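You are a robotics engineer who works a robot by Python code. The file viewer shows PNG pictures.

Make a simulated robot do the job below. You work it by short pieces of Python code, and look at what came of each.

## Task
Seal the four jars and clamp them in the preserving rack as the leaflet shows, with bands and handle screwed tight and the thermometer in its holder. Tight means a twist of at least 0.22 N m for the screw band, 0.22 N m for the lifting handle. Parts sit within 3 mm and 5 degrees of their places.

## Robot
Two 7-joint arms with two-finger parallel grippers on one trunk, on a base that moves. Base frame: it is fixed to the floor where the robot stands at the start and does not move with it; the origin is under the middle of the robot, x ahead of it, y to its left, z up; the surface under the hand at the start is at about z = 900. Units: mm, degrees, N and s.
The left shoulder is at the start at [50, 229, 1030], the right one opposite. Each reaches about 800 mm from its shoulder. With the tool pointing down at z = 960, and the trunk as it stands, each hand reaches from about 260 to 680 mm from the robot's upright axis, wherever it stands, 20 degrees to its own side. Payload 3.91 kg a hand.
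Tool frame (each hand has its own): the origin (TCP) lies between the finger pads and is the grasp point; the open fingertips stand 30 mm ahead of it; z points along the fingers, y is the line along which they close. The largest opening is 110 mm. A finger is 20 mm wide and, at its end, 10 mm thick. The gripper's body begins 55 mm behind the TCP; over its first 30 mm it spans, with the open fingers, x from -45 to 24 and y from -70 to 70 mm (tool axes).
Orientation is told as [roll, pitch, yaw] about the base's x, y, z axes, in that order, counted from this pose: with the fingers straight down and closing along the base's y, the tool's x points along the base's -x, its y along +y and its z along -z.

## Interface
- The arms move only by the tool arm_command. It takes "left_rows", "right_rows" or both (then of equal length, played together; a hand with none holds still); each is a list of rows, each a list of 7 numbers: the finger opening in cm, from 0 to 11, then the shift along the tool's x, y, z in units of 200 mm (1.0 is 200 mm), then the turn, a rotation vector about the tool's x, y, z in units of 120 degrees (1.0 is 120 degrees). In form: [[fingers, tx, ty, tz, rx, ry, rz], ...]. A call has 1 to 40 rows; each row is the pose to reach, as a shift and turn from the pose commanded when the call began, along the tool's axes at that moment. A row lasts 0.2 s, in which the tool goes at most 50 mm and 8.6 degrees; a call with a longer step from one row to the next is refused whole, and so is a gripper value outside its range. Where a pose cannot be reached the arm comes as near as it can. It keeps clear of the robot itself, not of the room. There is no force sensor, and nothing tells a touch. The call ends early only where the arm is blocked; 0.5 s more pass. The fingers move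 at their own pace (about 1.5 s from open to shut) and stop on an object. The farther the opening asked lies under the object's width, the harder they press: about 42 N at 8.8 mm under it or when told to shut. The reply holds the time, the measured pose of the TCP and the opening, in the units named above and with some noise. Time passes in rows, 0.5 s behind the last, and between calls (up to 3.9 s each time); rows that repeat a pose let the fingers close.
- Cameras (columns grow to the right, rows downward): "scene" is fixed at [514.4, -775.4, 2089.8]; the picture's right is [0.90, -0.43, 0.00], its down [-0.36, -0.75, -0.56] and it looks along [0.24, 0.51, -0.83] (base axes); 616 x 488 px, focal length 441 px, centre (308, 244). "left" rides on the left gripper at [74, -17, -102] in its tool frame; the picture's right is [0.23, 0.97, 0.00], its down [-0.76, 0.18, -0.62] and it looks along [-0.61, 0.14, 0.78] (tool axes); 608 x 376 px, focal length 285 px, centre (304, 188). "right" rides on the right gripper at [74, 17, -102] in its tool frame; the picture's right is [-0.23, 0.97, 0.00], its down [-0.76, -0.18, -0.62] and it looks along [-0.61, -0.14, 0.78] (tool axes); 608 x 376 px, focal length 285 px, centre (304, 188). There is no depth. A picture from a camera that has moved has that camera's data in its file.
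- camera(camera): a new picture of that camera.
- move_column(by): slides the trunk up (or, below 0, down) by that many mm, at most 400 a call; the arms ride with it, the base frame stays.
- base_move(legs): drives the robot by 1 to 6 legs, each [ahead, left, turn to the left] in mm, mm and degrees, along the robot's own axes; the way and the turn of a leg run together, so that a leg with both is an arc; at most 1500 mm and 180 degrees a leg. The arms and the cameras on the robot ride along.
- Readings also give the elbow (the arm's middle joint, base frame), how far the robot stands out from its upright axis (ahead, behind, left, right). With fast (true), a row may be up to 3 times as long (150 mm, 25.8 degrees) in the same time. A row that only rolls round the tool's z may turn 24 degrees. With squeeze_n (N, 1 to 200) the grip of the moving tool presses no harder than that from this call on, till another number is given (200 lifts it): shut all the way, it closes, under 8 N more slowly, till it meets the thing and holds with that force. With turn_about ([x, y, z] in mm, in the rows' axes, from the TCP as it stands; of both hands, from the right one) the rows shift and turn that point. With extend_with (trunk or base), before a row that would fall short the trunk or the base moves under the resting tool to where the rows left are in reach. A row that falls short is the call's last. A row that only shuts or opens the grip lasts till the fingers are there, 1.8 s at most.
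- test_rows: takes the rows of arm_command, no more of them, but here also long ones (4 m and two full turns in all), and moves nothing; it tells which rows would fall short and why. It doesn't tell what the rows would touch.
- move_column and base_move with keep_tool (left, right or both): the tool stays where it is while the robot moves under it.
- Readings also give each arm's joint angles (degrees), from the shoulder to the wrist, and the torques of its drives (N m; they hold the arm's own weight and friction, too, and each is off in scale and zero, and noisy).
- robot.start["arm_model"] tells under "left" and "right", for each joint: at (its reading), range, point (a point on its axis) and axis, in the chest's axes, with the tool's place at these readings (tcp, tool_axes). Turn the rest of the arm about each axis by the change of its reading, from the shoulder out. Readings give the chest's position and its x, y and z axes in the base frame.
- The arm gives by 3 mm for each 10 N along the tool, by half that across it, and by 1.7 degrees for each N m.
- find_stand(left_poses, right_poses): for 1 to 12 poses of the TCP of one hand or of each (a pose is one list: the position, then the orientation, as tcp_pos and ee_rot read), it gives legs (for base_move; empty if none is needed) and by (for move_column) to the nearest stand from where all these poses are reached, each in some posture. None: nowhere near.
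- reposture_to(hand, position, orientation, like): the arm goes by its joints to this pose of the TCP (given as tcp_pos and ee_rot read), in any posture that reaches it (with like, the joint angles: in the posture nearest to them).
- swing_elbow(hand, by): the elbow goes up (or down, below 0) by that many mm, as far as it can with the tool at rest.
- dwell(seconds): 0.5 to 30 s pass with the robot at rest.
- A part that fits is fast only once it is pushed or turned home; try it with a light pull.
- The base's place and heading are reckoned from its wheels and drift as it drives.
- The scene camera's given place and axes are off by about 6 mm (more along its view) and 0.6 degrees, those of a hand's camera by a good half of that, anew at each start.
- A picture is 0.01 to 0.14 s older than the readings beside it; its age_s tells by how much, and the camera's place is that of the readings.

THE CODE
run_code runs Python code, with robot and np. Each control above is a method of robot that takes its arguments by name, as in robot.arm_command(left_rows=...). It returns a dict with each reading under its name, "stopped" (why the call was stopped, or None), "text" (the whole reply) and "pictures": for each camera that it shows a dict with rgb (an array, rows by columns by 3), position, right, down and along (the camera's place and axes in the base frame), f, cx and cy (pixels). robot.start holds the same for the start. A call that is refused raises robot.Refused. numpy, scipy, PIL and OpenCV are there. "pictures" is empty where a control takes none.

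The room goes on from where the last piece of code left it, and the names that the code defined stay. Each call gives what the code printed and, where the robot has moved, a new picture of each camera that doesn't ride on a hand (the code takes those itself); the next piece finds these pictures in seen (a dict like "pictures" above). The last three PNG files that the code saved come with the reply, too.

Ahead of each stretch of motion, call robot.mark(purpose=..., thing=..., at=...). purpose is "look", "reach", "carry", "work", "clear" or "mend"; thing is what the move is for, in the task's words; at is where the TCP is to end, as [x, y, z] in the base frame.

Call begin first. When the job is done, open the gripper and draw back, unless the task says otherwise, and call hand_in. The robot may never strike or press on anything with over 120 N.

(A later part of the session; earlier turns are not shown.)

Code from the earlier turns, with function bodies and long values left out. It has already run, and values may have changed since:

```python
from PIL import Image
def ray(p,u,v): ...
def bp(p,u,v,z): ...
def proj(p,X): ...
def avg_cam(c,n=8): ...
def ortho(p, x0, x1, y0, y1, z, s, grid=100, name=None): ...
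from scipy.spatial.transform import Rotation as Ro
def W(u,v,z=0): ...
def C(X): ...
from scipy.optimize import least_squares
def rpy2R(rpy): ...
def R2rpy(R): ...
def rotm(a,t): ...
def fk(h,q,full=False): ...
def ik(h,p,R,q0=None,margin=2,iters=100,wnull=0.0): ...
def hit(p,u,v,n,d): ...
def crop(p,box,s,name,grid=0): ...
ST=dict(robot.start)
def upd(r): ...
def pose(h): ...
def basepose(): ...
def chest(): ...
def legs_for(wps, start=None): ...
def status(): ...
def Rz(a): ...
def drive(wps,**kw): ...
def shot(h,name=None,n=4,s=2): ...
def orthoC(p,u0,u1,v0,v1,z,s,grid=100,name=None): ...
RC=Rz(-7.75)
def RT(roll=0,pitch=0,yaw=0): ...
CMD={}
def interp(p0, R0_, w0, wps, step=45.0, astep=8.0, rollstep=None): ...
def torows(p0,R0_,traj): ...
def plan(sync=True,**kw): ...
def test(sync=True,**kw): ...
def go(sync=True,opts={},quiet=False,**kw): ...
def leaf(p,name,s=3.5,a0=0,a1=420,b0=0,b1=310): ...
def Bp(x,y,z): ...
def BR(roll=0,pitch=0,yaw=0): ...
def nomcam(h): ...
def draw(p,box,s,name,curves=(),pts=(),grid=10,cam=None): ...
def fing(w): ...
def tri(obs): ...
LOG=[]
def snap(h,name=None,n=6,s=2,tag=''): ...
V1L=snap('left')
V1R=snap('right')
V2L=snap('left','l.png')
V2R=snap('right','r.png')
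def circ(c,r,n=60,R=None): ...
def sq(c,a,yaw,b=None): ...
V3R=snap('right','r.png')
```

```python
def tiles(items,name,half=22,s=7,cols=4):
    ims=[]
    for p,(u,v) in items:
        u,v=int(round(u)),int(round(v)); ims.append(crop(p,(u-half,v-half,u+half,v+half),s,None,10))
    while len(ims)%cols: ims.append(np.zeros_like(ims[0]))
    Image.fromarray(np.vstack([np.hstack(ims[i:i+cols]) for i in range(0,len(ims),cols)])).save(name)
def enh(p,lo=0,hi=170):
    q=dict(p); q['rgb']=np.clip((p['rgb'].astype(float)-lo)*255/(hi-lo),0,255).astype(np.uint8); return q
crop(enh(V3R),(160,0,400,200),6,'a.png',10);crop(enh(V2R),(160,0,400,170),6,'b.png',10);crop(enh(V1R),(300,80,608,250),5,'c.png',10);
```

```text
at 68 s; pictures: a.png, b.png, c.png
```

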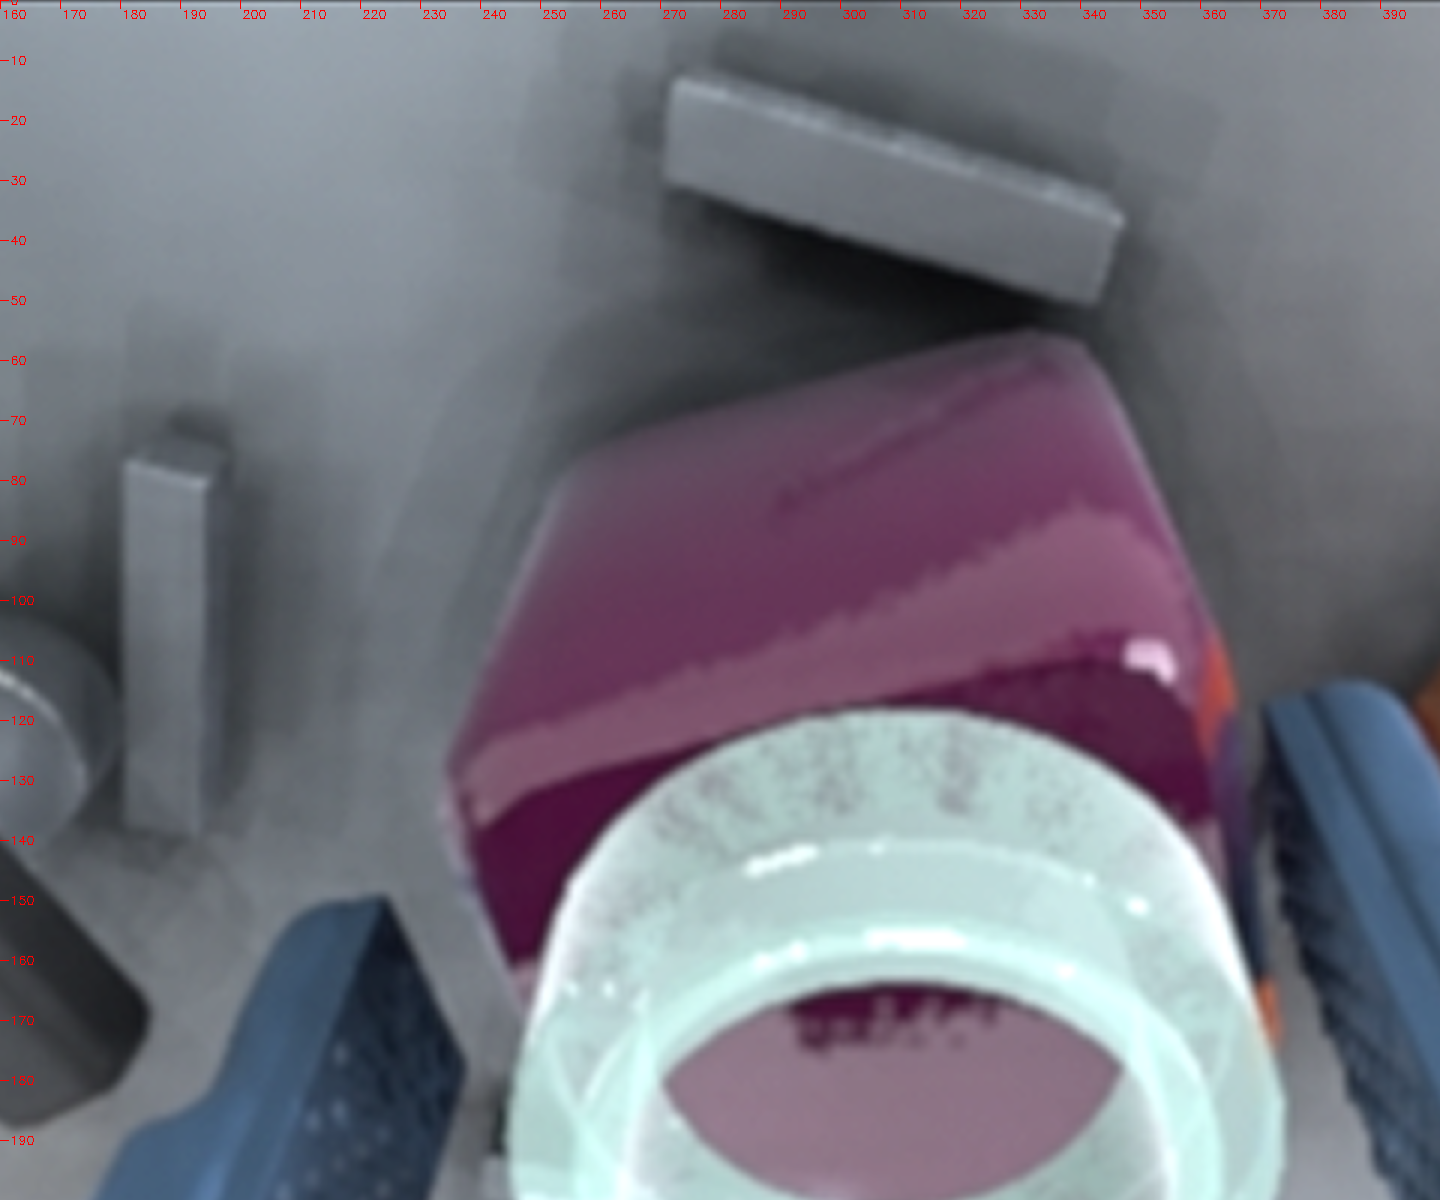

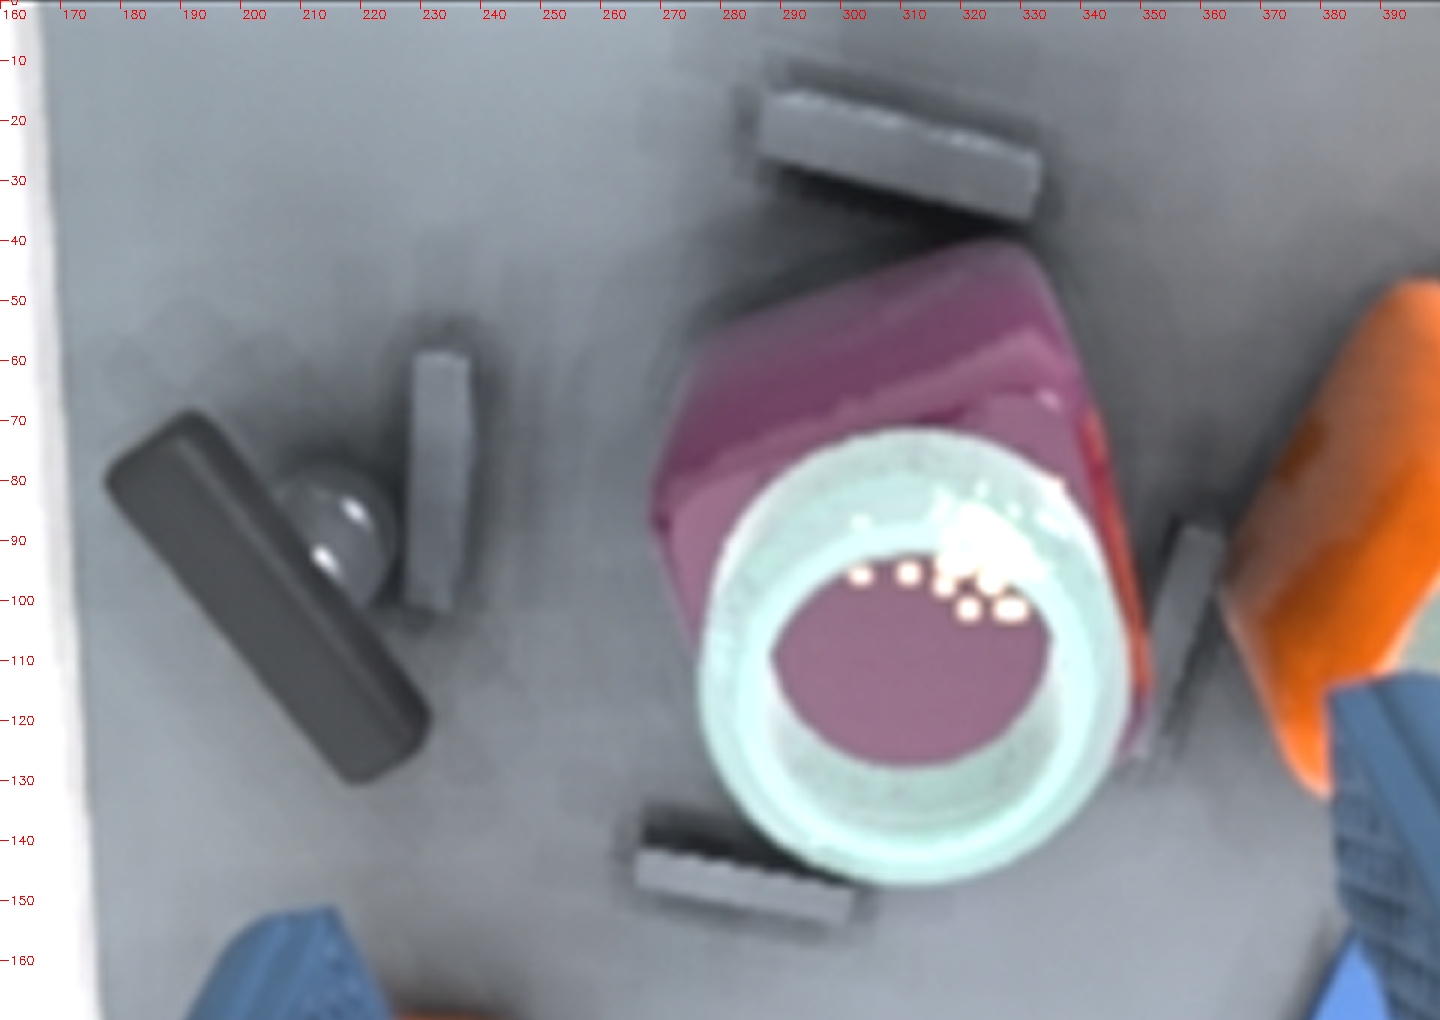

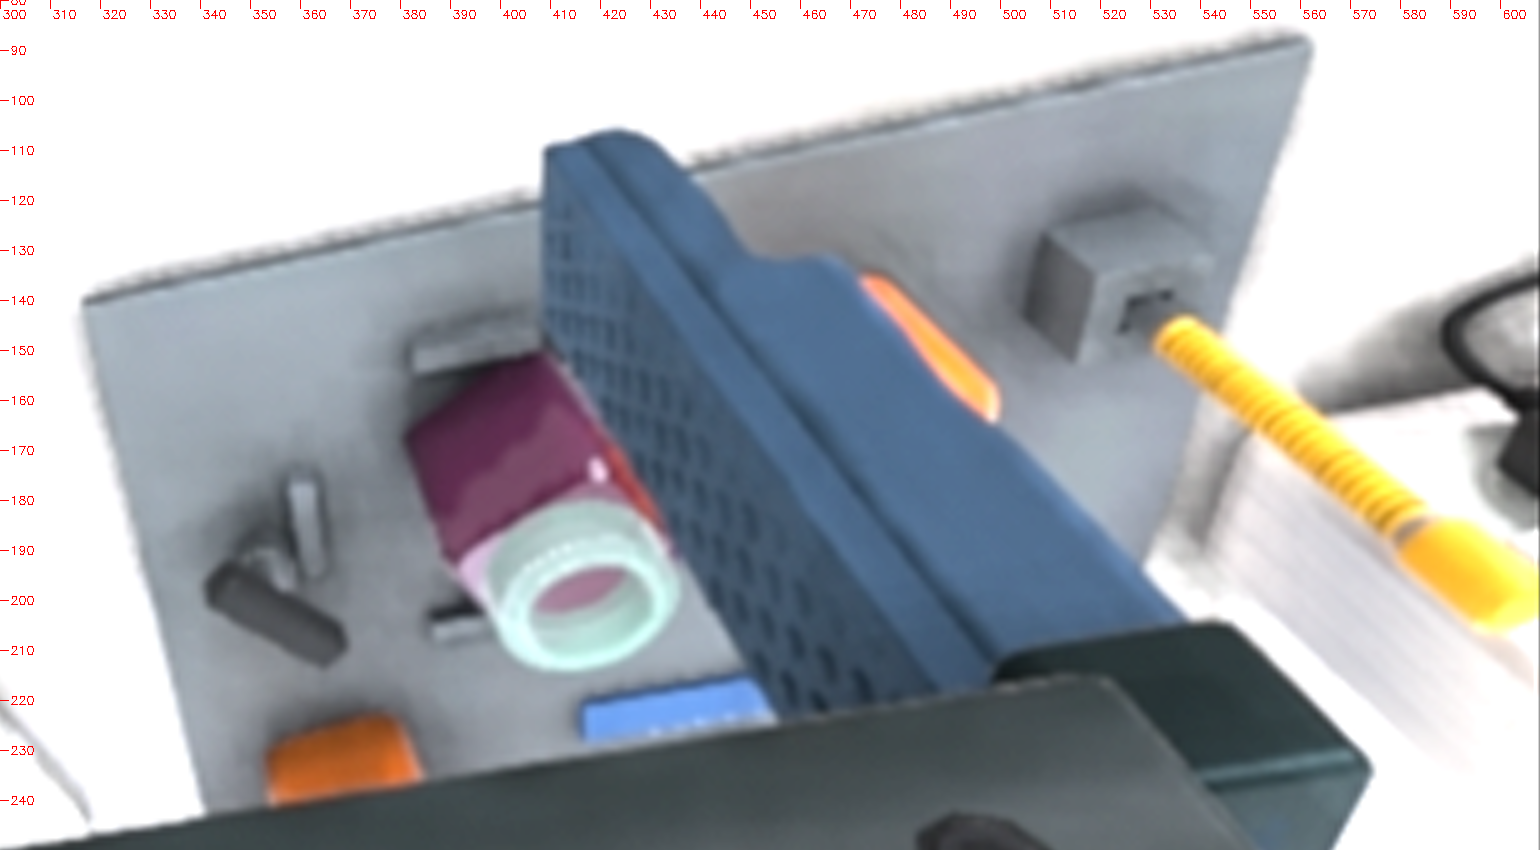

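```python
CAL={'left':np.zeros(6),'right':np.zeros(6)}
def camtool(h,cal=None):
    cal=CAL[h] if cal is None else cal; n=nomcam(h); D=Ro.from_rotvec(np.radians(cal[3:6])).as_matrix()
    return dict(position=n['position']+cal[:3],right=D@n['right'],down=D@n['down'],along=D@n['along'],f=284.6,cx=304.,cy=188.)
def toolpose(p):
    n=nomcam(p['h']); A=np.stack([p.get('right0',p['right']),p.get('down0',p['down']),p.get('along0',p['along'])],1); B=np.stack([n['right'],n['down'],n['along']],1)
    R=Ro.from_matrix(A@B.T).as_matrix(); return p.get('position0',p['position'])-R@n['position'],R
for p in LOG:
    t,R=toolpose(p); cp,cR=p['chest']; f,fR=fk(p['h'],p['q'])
    print(p['h'],(t-p['tcp']).round(1),np.degrees(Ro.from_matrix(R@p['R'].T).as_rotvec()).round(2),'fk',(cp+cR@f-p['tcp']).round(1),np.degrees(Ro.from_matrix(cR@fR@p['R'].T).as_rotvec()).round(2))
tiles([(V2L,(210,110)),(V2L,(390,160)),(V2R,(215,160)),(V2R,(385,125)),(V3R,(228,162)),(V3R,(375,130)),(V2R,(575,40)),(V1R,(560,90))],'a.png',half=24)
```

```text
left [-1.1 -0.7 -1.6] [-0.14 -0.07 -0.01] fk [ 0.7  1.  -0.4] [ 0.03 -0.06 -0.02]
right [-1.8 -1.2  1.6] [-0.02  0.07 -0.02] fk [-0.5  0.1  0.4] [-0.01 -0.01 -0.05]
left [ 0.1 -0.7  1.1] [-0.01 -0.05  0.02] fk [0.6 1.  2.1] [-0.05 -0.08  0.09]
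right [0.1 0.2 0.7] [-0.03 -0.02 -0.08] fk [0.4 0.9 1.8] [ 0.07  0.   -0.08]
right [ 0.3 -0.3  1.3] [0.05 0.02 0.2 ] fk [ 0.1 -1.1  1. ] [-0.    0.11  0.15]
at 68 s; pictures: a.png
```

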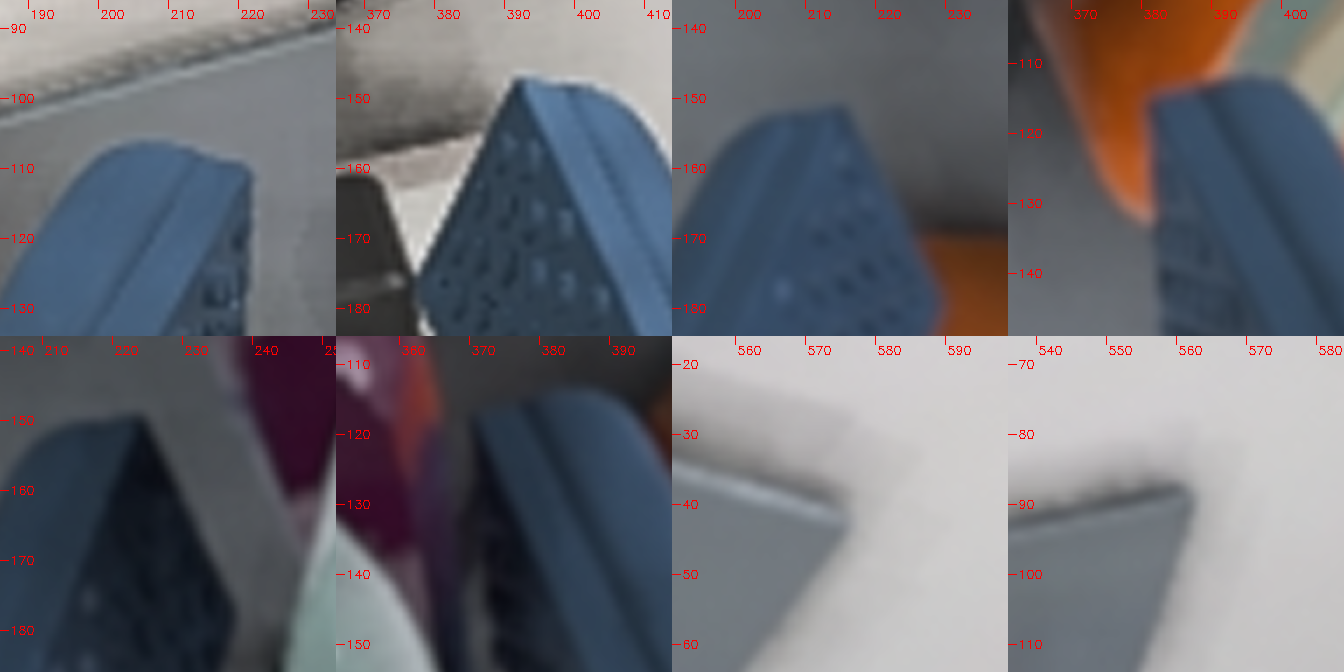

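```python
go(sync=False,right=[dict(w=44)])
V4R=snap('right','r.png'); V4L=snap('left')
print(V3R['position'],V4R['position'],V3R['along'],V4R['along'],V3R['tcp'],V4R['tcp'])
print(V2L['position'],V4L['position'],V2L['along'],V4L['along'],V2L['tcp'],V4L['tcp'])
```

```text
right n 1 t 68.5 at [725.4 529.2 983.3] err [0.4 0.7 1.3] [ 0.14 -0.04 -0.15] w 57.5 q [99.0, 9.2, -110.8, 55.1, -71.2, 79.5, -166.0] cz 1180.9
[ 715.2  415.1 1086.2] [ 715.1  415.5 1086.4] [ 0.6179  0.0855 -0.7815] [ 0.6182  0.0861 -0.7812] [790.2 426.1 983. ] [790.1 426.6 983.3]
[ 642.7  739.8 1263.1] [ 642.4  740.  1263. ] [ 0.573  -0.2423 -0.783 ] [ 0.5738 -0.2418 -0.7826] [ 712.3  710.7 1159.9] [ 712.1  711.  1159.8]
at 69 s; pictures: scene, r.png
```

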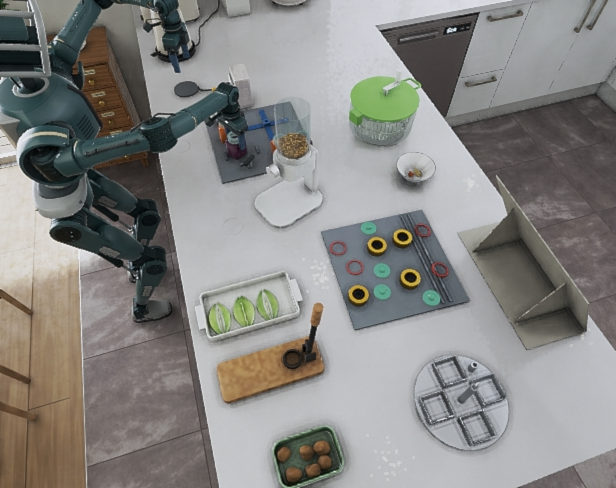

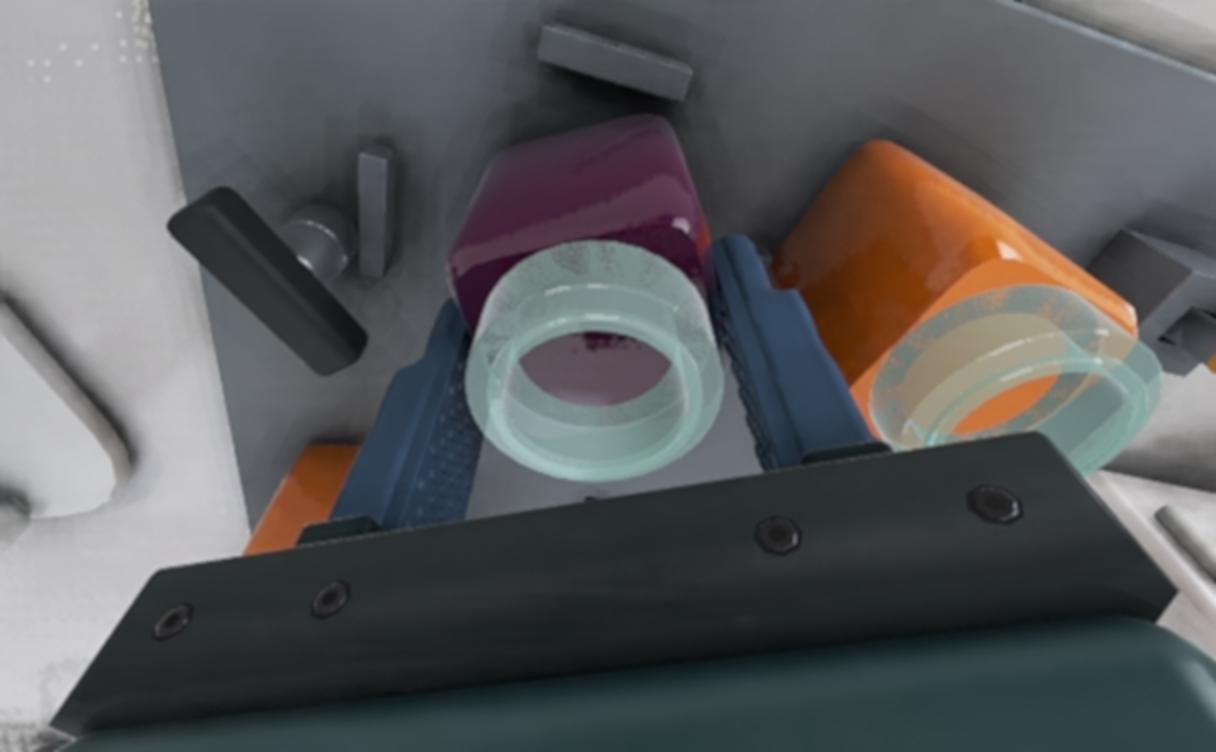

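```python
def bestpose(p):
    # mean of three readings
    t,R=toolpose(p); cp,cR=p['chest']; f,fR=fk(p['h'],p['q'])
    T=0.4*t+0.4*p['tcp']+0.2*(cp+cR@f)
    return T,Ro.from_matrix(np.stack([R,p['R'],cR@fR])).mean().as_matrix()
def camworld(p,cal=None,d=None):
    T,R=bestpose(p)
    if d is not None: T=T+d[:3]; R=Ro.from_rotvec(np.radians(d[3:6])).as_matrix()@R
    c=camtool(p['h'],cal); q=dict(c)
    q['position']=T+R@c['position']
    for k in('right','down','along'): q[k]=R@c[k]
    q['rgb']=p['rgb']; return q
FT={'left':[(109.9,-1,1,193.7,103.7),(109.9,-1,-1,193.7,140.5),(109.9,1,1,415.3,152),(109.9,1,-1,399,180.7),(84.1,-1,1,222,109.5),(84.1,1,1,392.2,147),(84.1,1,-1,377.2,176.5)],
'right':[(109.8,-1,1,193.3,156),(109.8,-1,-1,208,183.5),(109.8,1,1,408.6,109.2),(109.8,1,-1,408.6,144.5),(84.2,-1,1,215.7,150.7),(84.2,-1,-1,229.7,179),(84.2,1,1,381,114.8),(74.3,-1,1,224.6,148.8),(74.3,-1,-1,237.6,177.3),(74.3,1,1,370.2,117)]}
TRK={'F1':[(V1R,382.5,154.5),(V2R,286.3,25.2),(V3R,270.8,29.7)],'F2':[(V2R,331.6,36.5),(V3R,342.8,50.8)],'F3':[(V2R,333.3,25.6),(V3R,347.5,36)],
'F4':[(V1R,357.4,176.7),(V2R,228.8,58.7),(V3R,180.7,76.5)],'F5':[(V1R,362.5,176),(V2R,237.3,59.6),(V3R,194.3,80)],'F6':[(V1R,360.5,194.5),(V2R,227.7,100.8),(V3R,180.9,137.6)],
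'F7':[(V1R,386.3,204.2),(V2R,266.2,141),(V3R,240.6,193.2)],'mat':[(V1R,562.3,89.3),(V2R,576.3,42.3)]}
def bundle(TRK,verbose=True):
    views=[]; 
    for o in TRK.values():
        for p,u,v in o:
            if not any(p is q for q in views): views.append(p)
    vi=lambda p:[i for i,q in enumerate(views) if q is p][0]
    names=list(TRK); X0=np.concatenate([tri([(camworld(p),u,v) for p,u,v in TRK[k]])[0] for k in names])
    x0=np.r_[CAL['left'],CAL['right'],0,0,0,np.zeros(6*len(views)),X0]
    def res(x):
        cal={'left':x[:6],'right':x[6:12]}; g=x[12:15]; D=x[15:15+6*len(views)].reshape(-1,6); X=x[15+6*len(views):].reshape(-1,3)
        r=[]
        cams=[camworld(p,cal[p['h']],D[i]) for i,p in enumerate(views)]
        for k,Xk in zip(names,X):
            for p,u,v in TRK[k]: r+=list((proj(cams[vi(p)],Xk)-[u,v])/0.5)
        for h in cal:
            c=camtool(h,cal[h])
            for w,sy,sx,u,v in FT[h]: r+=list((proj(c,[sx*(10+g[0]),sy*(w/2+g[1]),30+g[2]])-[u,v])/0.4)
            r+=list(cal[h][:3]/2.5)+list(cal[h][3:]/0.3)
        r+=list(g/[1,1,1.0]); r+=list((D/[.5,.5,.5,.06,.06,.06]).ravel())
        return np.array(r)
    s=least_squares(res,x0,loss='soft_l1',f_scale=2); x=s.x; cov=np.linalg.inv(s.jac.T@s.jac); sd=np.sqrt(np.diag(cov))
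    if verbose:
        print('L',x[:6].round(2),sd[:6].round(2)); print('R',x[6:12].round(2),sd[6:12].round(2)); print('finger',x[12:15].round(2),sd[12:15].round(2),'rms',np.sqrt(np.mean(s.fun**2)).round(2),'max',np.abs(s.fun).max().round(1))
        for k,Xk in zip(names,x[15+6*len(views):].reshape(-1,3)): print(k,C(Xk).round(1),end='; ')
    return x
x=bundle(TRK)
```

```text
L [-2.74 -0.87  4.41  0.05  0.   -0.19] [0.77 0.75 1.3  0.24 0.28 0.15]
R [ 0.89  2.43  2.58 -0.23 -0.24  0.09] [0.62 0.48 1.29 0.15 0.15 0.1 ]
finger [-0.36  0.66 -1.02] [0.09 0.33 1.08] rms 0.63 max 1.8
F1 [682.  501.2 918.1]; F2 [682.3 541.  915. ]; F3 [672.5 538.2 929.8]; F4 [719.9 455.6 914.4]; F5 [718.5 463.9 917.4]; F6 [758.8 456.8 917.3]; F7 [794.1 500.4 919. ]; mat [639.5 757.5 908.1];
at 69 s; pictures: none, as the robot has not moved
```

```python
CAL['left']=x[:6].copy();CAL['right']=x[6:12].copy()
orthoC(camworld(V2R),660,790,560,740,998,6,10,'b.png')
robot.mark(purpose='carry',thing='purple jar',at=Bp(380,-230,1190).tolist())
go(sync=False,right=[dict(p=W(725,528.5,1000),n=1),dict(p=W(715,524,1070),n=2),dict(p=W(660,480,1130),R=RT(0,0,20),n=2),dict(p=Bp(380,-230,1190),R=BR(),n=5),dict(n=4)],
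   left=[dict(p=W(620,790,1160),R=RT(0,0,-5),n=3),dict(p=W(690,640,1150),R=RT(0,0,58),n=8),dict(p=W(711,617,1090),R=RT(0,0,77),n=3)])
V5L=snap('left','l.png');V5R=snap('right','r.png')
```

```text
right n 15 t 71.9 at [ 515.2  370.6 1188.2] err [ 0.1 -2.7 -1.8] [ 0.2 -0.1  0.1] w 57.7 q [135.2, 52.9, -107.5, 109.8, -58.5, 99.1, -124.6] cz 1181.0
left n 15 t 71.9 at [ 709.7  616.4 1090.2] err [-1.3 -0.6  0.2] [0.04 0.19 0.05] w 84.1 q [113.9, -2.0, -121.2, 48.3, -51.0, 84.8, -61.2] cz 1181.0
at 72 s; pictures: scene, b.png, l.png, r.png
```

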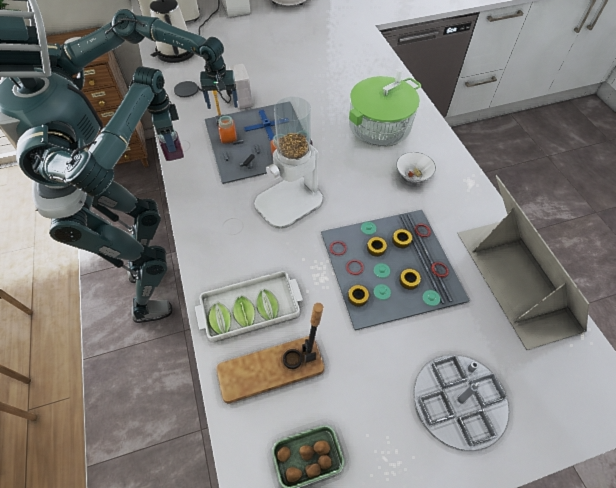

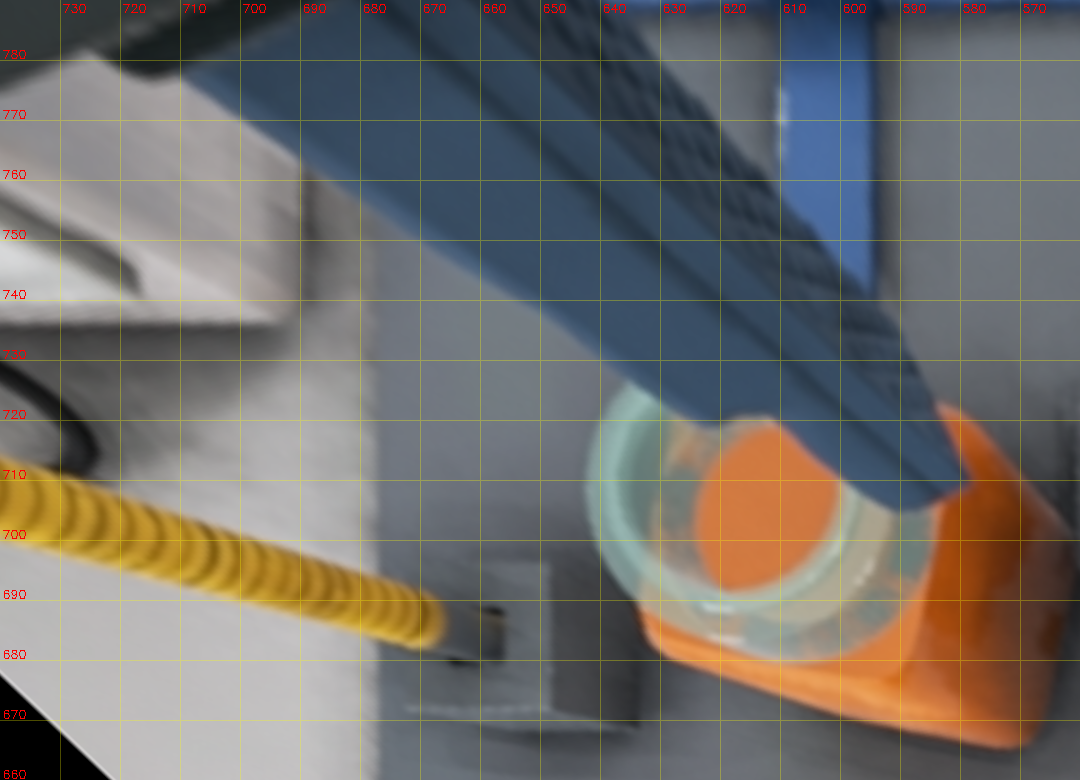

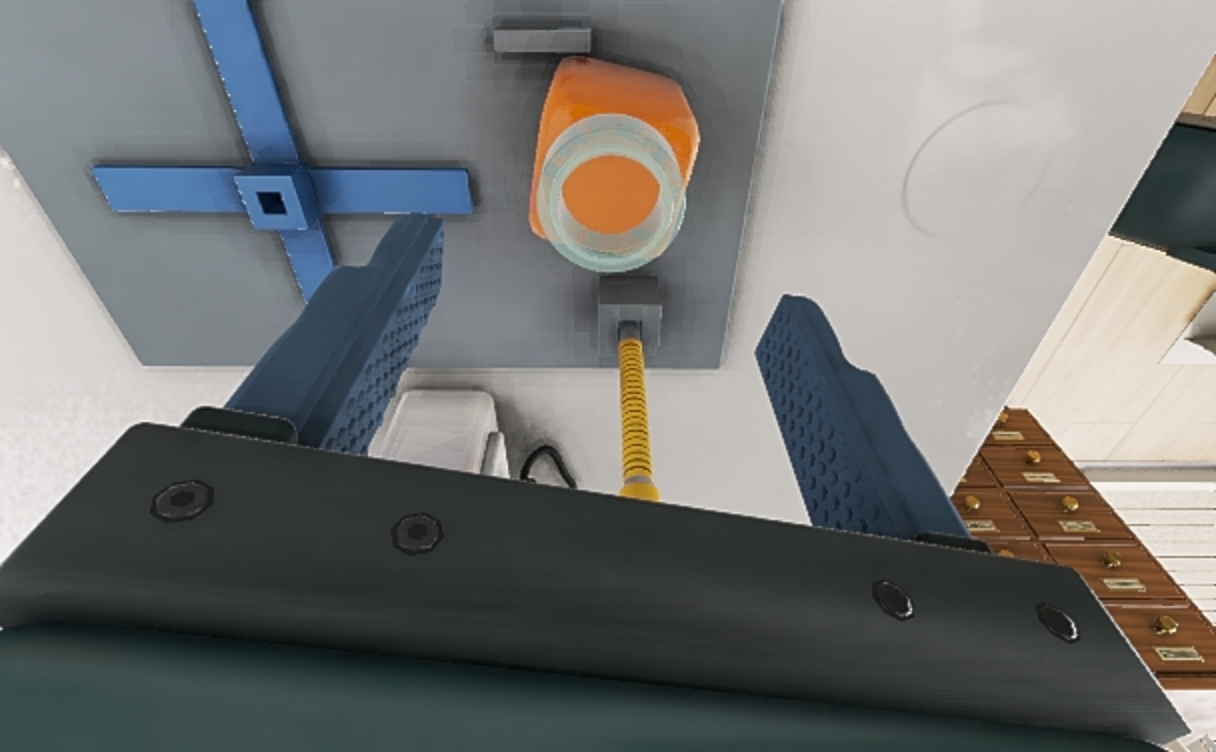

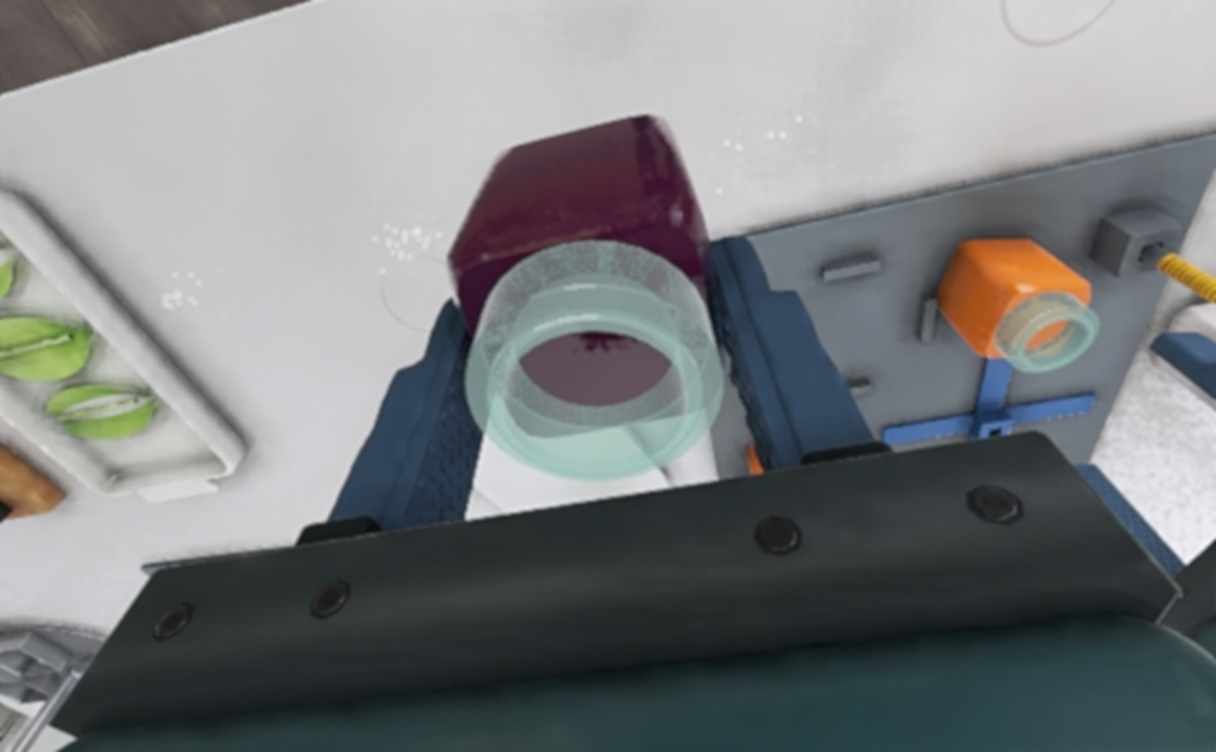

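```python
crop(V5L,(30,0,400,200),4,'a.png',10);crop(V2L,(190,65,340,250),7,'b.png',10);crop(V1L,(0,60,300,240),5,'c.png',10);
```

```text
at 72 s; pictures: a.png, b.png, c.png
```

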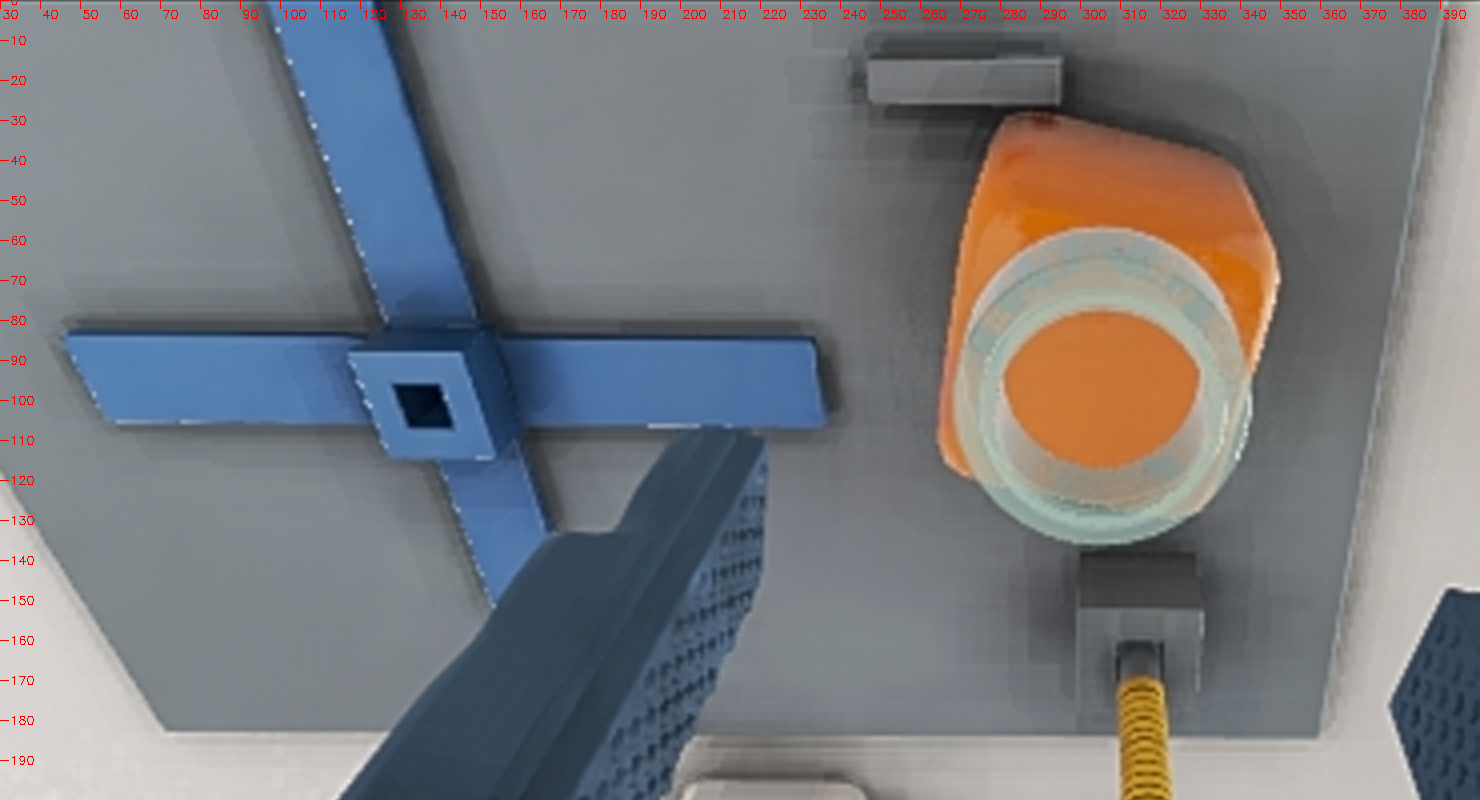

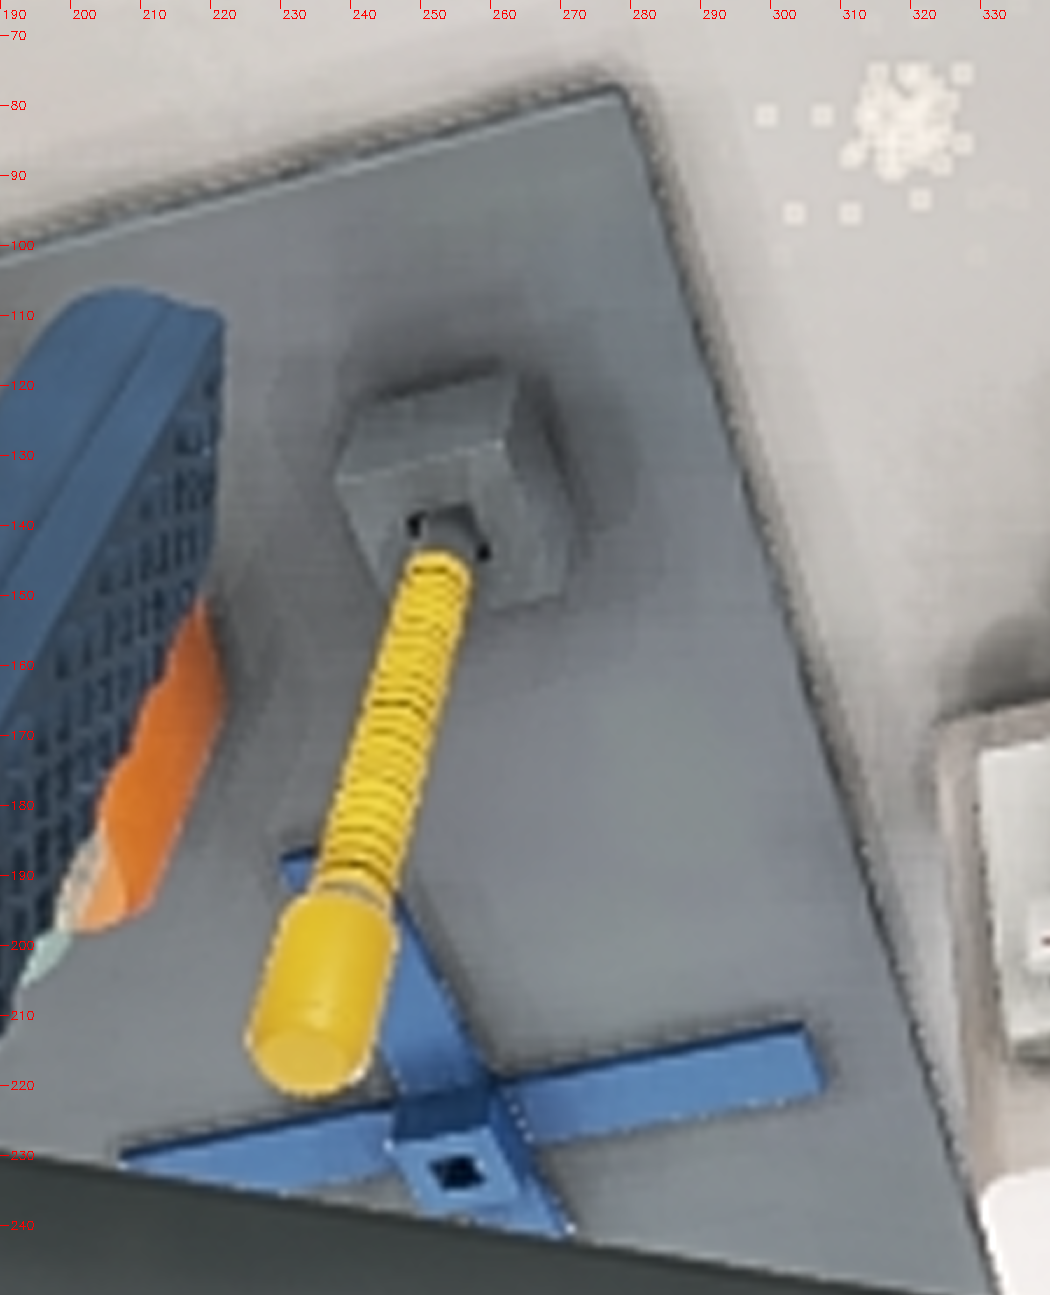

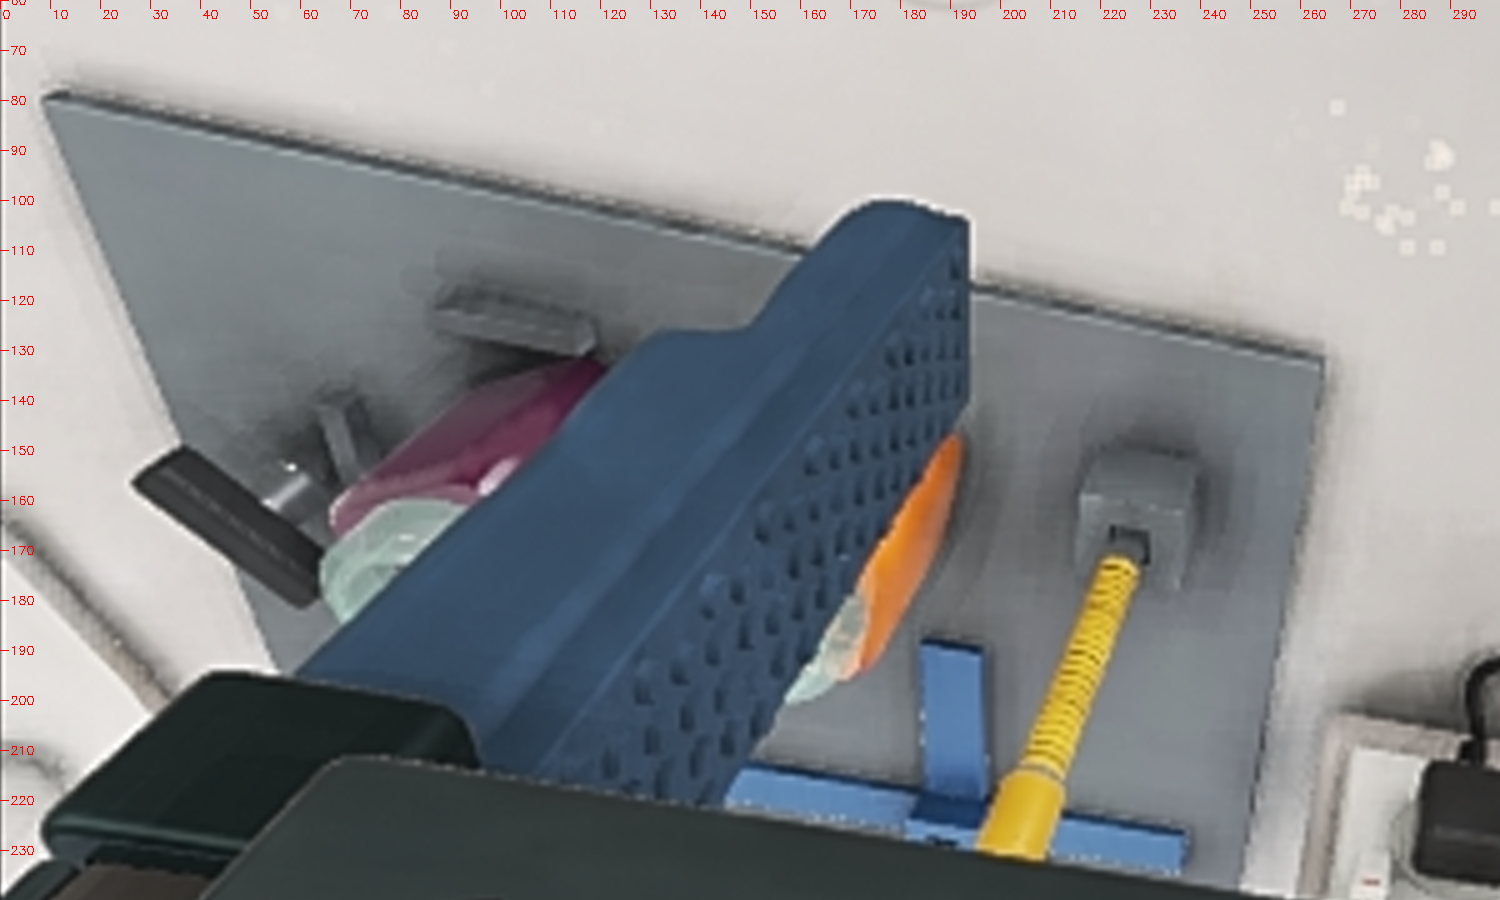

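```python
TRK.pop('F3',None)
TRK['mat']+=[(V1L,264.7,133.2),(V2L,278.5,78.8),(V5L,359.5,184.2)]
TRK.update({'mat2':[(V1L,8.8,80.7),(V1R,316.5,141)],'c1':[(V1L,184.3,189.4),(V2L,230,188.3),(V5L,233.5,85)],'c2':[(V1L,196.3,190.5),(V5L,236.6,106.7)],
'c3':[(V1L,237.6,227.5),(V2L,304.6,212.4)],'hub':[(V2L,255.3,232.3),(V5L,135.7,101.5),(V2R,371.3,217.3)],
't1':[(V1L,215.8,158.4),(V2L,237.8,133.5),(V5L,330.8,152)],'t2':[(V1L,236.3,161),(V2L,261.6,128.1),(V5L,329.6,172.7)]})
x=bundle(TRK)
CAL['left']=x[:6].copy();CAL['right']=x[6:12].copy()
def rsq(c,a,yaw,rr=6):
    P=[]
    for k,(sx,sy) in enumerate([(1,1),(-1,1),(-1,-1),(1,-1)]):
        for t in np.linspace(k*90,k*90+90,6): P.append([sx*(a-rr)+rr*np.cos(np.radians(t)),sy*(a-rr)+rr*np.sin(np.radians(t)),0])
    P.append(P[0]); return np.asarray(c)+np.array(P)@(RC@Rz(yaw)).T
def jarmodel(u,v,yaw,z0=904):
    return [rsq(W(u,v,z0),29,yaw),rsq(W(u,v,z0+70),29,yaw),circ(W(u,v,z0+70),26),circ(W(u,v,z0+87),26),circ(W(u,v,z0+95),21),circ(W(u,v,z0+95),18)]
a=draw(camworld(V5L),(250,15,365,150),6,None,jarmodel(709,621,77));b=draw(camworld(V2R),(355,30,480,165),6,None,jarmodel(709,621,77))
Image.fromarray(np.hstack([a,b])).save('a.png')
draw(camworld(V3R),(220,40,390,250),5,'b.png',jarmodel(723,531,28.5));
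```

```text
L [-2.18 -0.77  4.73  0.08 -0.25 -0.17] [0.57 0.4  1.23 0.12 0.15 0.09]
R [ 0.85  2.14  2.51 -0.33 -0.22  0.05] [0.58 0.44 1.26 0.13 0.14 0.09]
finger [-0.36  0.65 -1.02] [0.09 0.3  1.08] rms 0.64 max 2.0
F1 [681.8 501.5 918.5]; F2 [682.2 541.2 915. ]; F4 [719.6 456.  914.9]; F5 [718.2 464.3 917.9]; F6 [758.3 457.3 917.9]; F7 [793.3 500.7 919.8]; mat [639.4 759.3 907.1]; mat2 [639.2 401.9 907.5]; c1 [777.1 635.5 914.1]; c2 [777.  656.9 914. ]; c3 [848.8 736.6 921. ]; hub [866.1 645.7 930.2]; t1 [681.8 694.2 938. ]; t2 [682.3 724.1 933.9];
at 72 s; pictures: a.png, b.png
```

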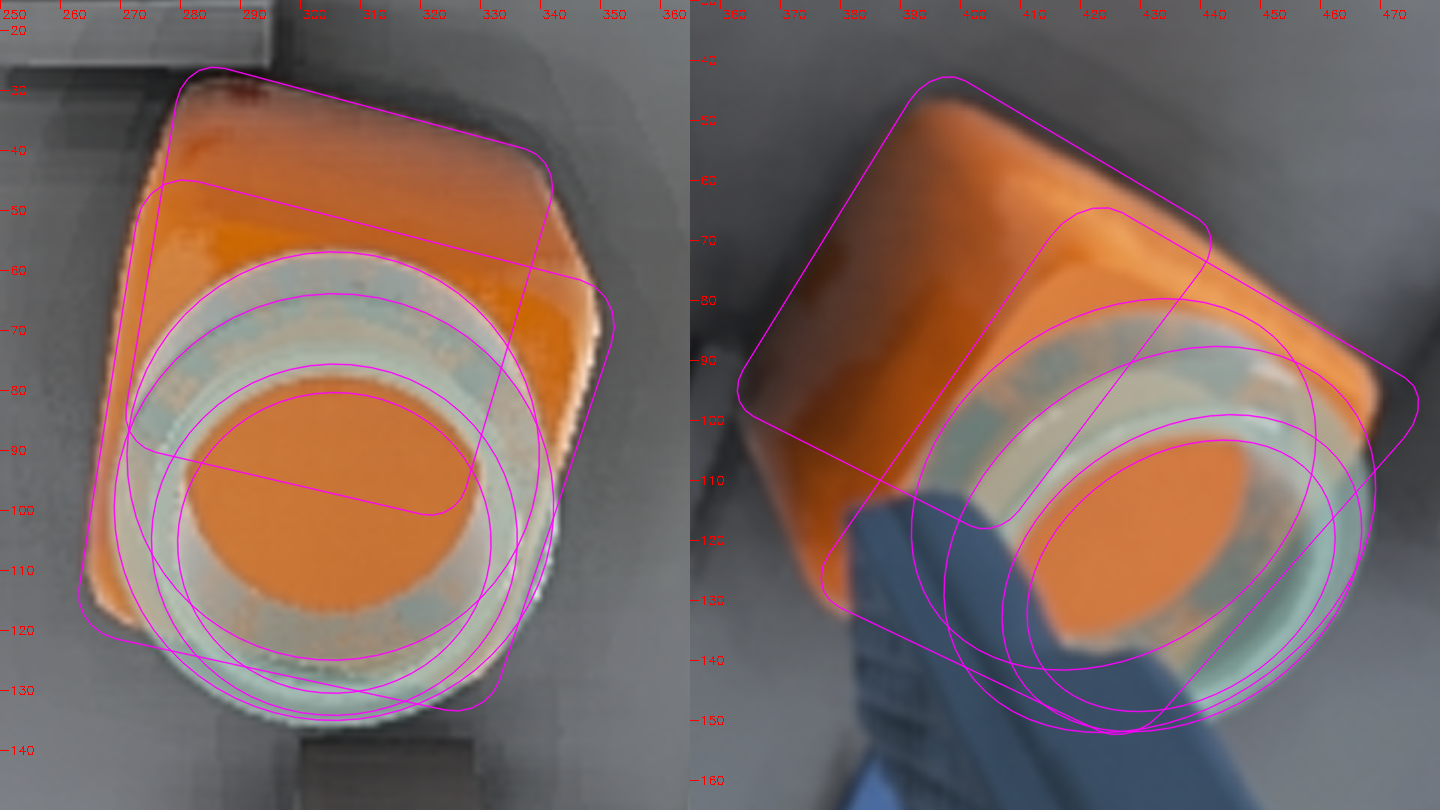

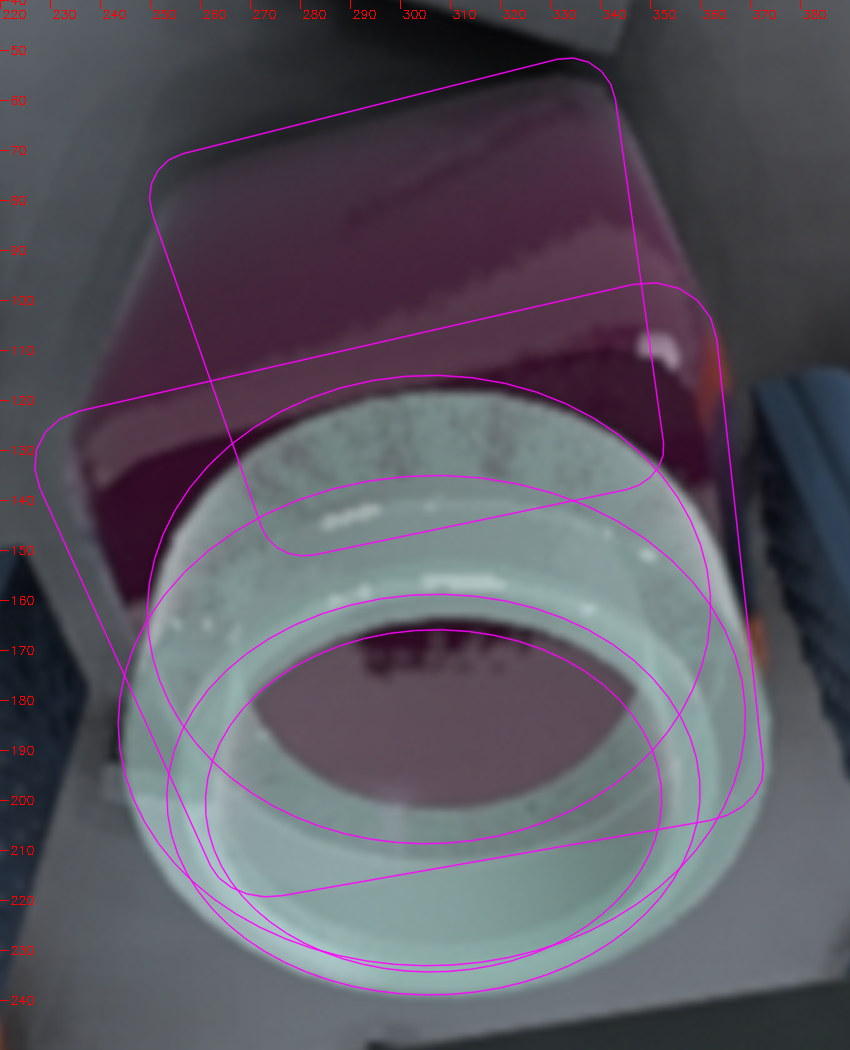

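```python
def sync(h):
    # blend the tracked command with the readings
    cp,cR=chest(); f,fR=fk(h,ST[h+'_joint angles']); p,R=pose(h)
    q=robot.camera(camera=h)['pictures'][h]; q['h']=h; t,Rc=toolpose(q)
    CMD[h]=(0.4*t+0.4*p+0.2*(cp+cR@f),Ro.from_matrix(np.stack([Rc,R,cR@fR])).mean().as_matrix())
    return CMD[h]
sync('left')
robot.mark(purpose='reach',thing='orange jar',at=W(709,621,983).tolist())
go(sync=False,left=[dict(p=W(709,621,1035),R=RT(0,0,77),w=76,n=2),dict(p=W(709,621,983),n=3),dict(n=1)])
V6L=snap('left')
go(sync=False,left=[dict(w=44)])
V7L=snap('left')
a=draw(camworld(V6L),(200,30,400,250),4,None,jarmodel(709,621,77,907));b=draw(camworld(V7L),(200,30,400,250),4,None,jarmodel(709,621,77,907))
Image.fromarray(np.hstack([a,b])).save('a.png')
```

```text
left n 6 t 73.6 at [712.2 622.6 983. ] err [3.2 1.6 0. ] [-0.04 -0.19  0.05] w 76.0 q [105.4, -0.5, -125.6, 53.9, -55.2, 72.3, -58.8] cz 1179.8
left n 1 t 74.3 at [712.2 622.5 982.8] err [ 3.2  1.5 -0.2] [-0.02 -0.1   0.05] w 57.7 q [105.3, -0.6, -125.6, 53.8, -55.2, 72.5, -58.8] cz 1179.8
at 74 s; pictures: scene, a.png
```

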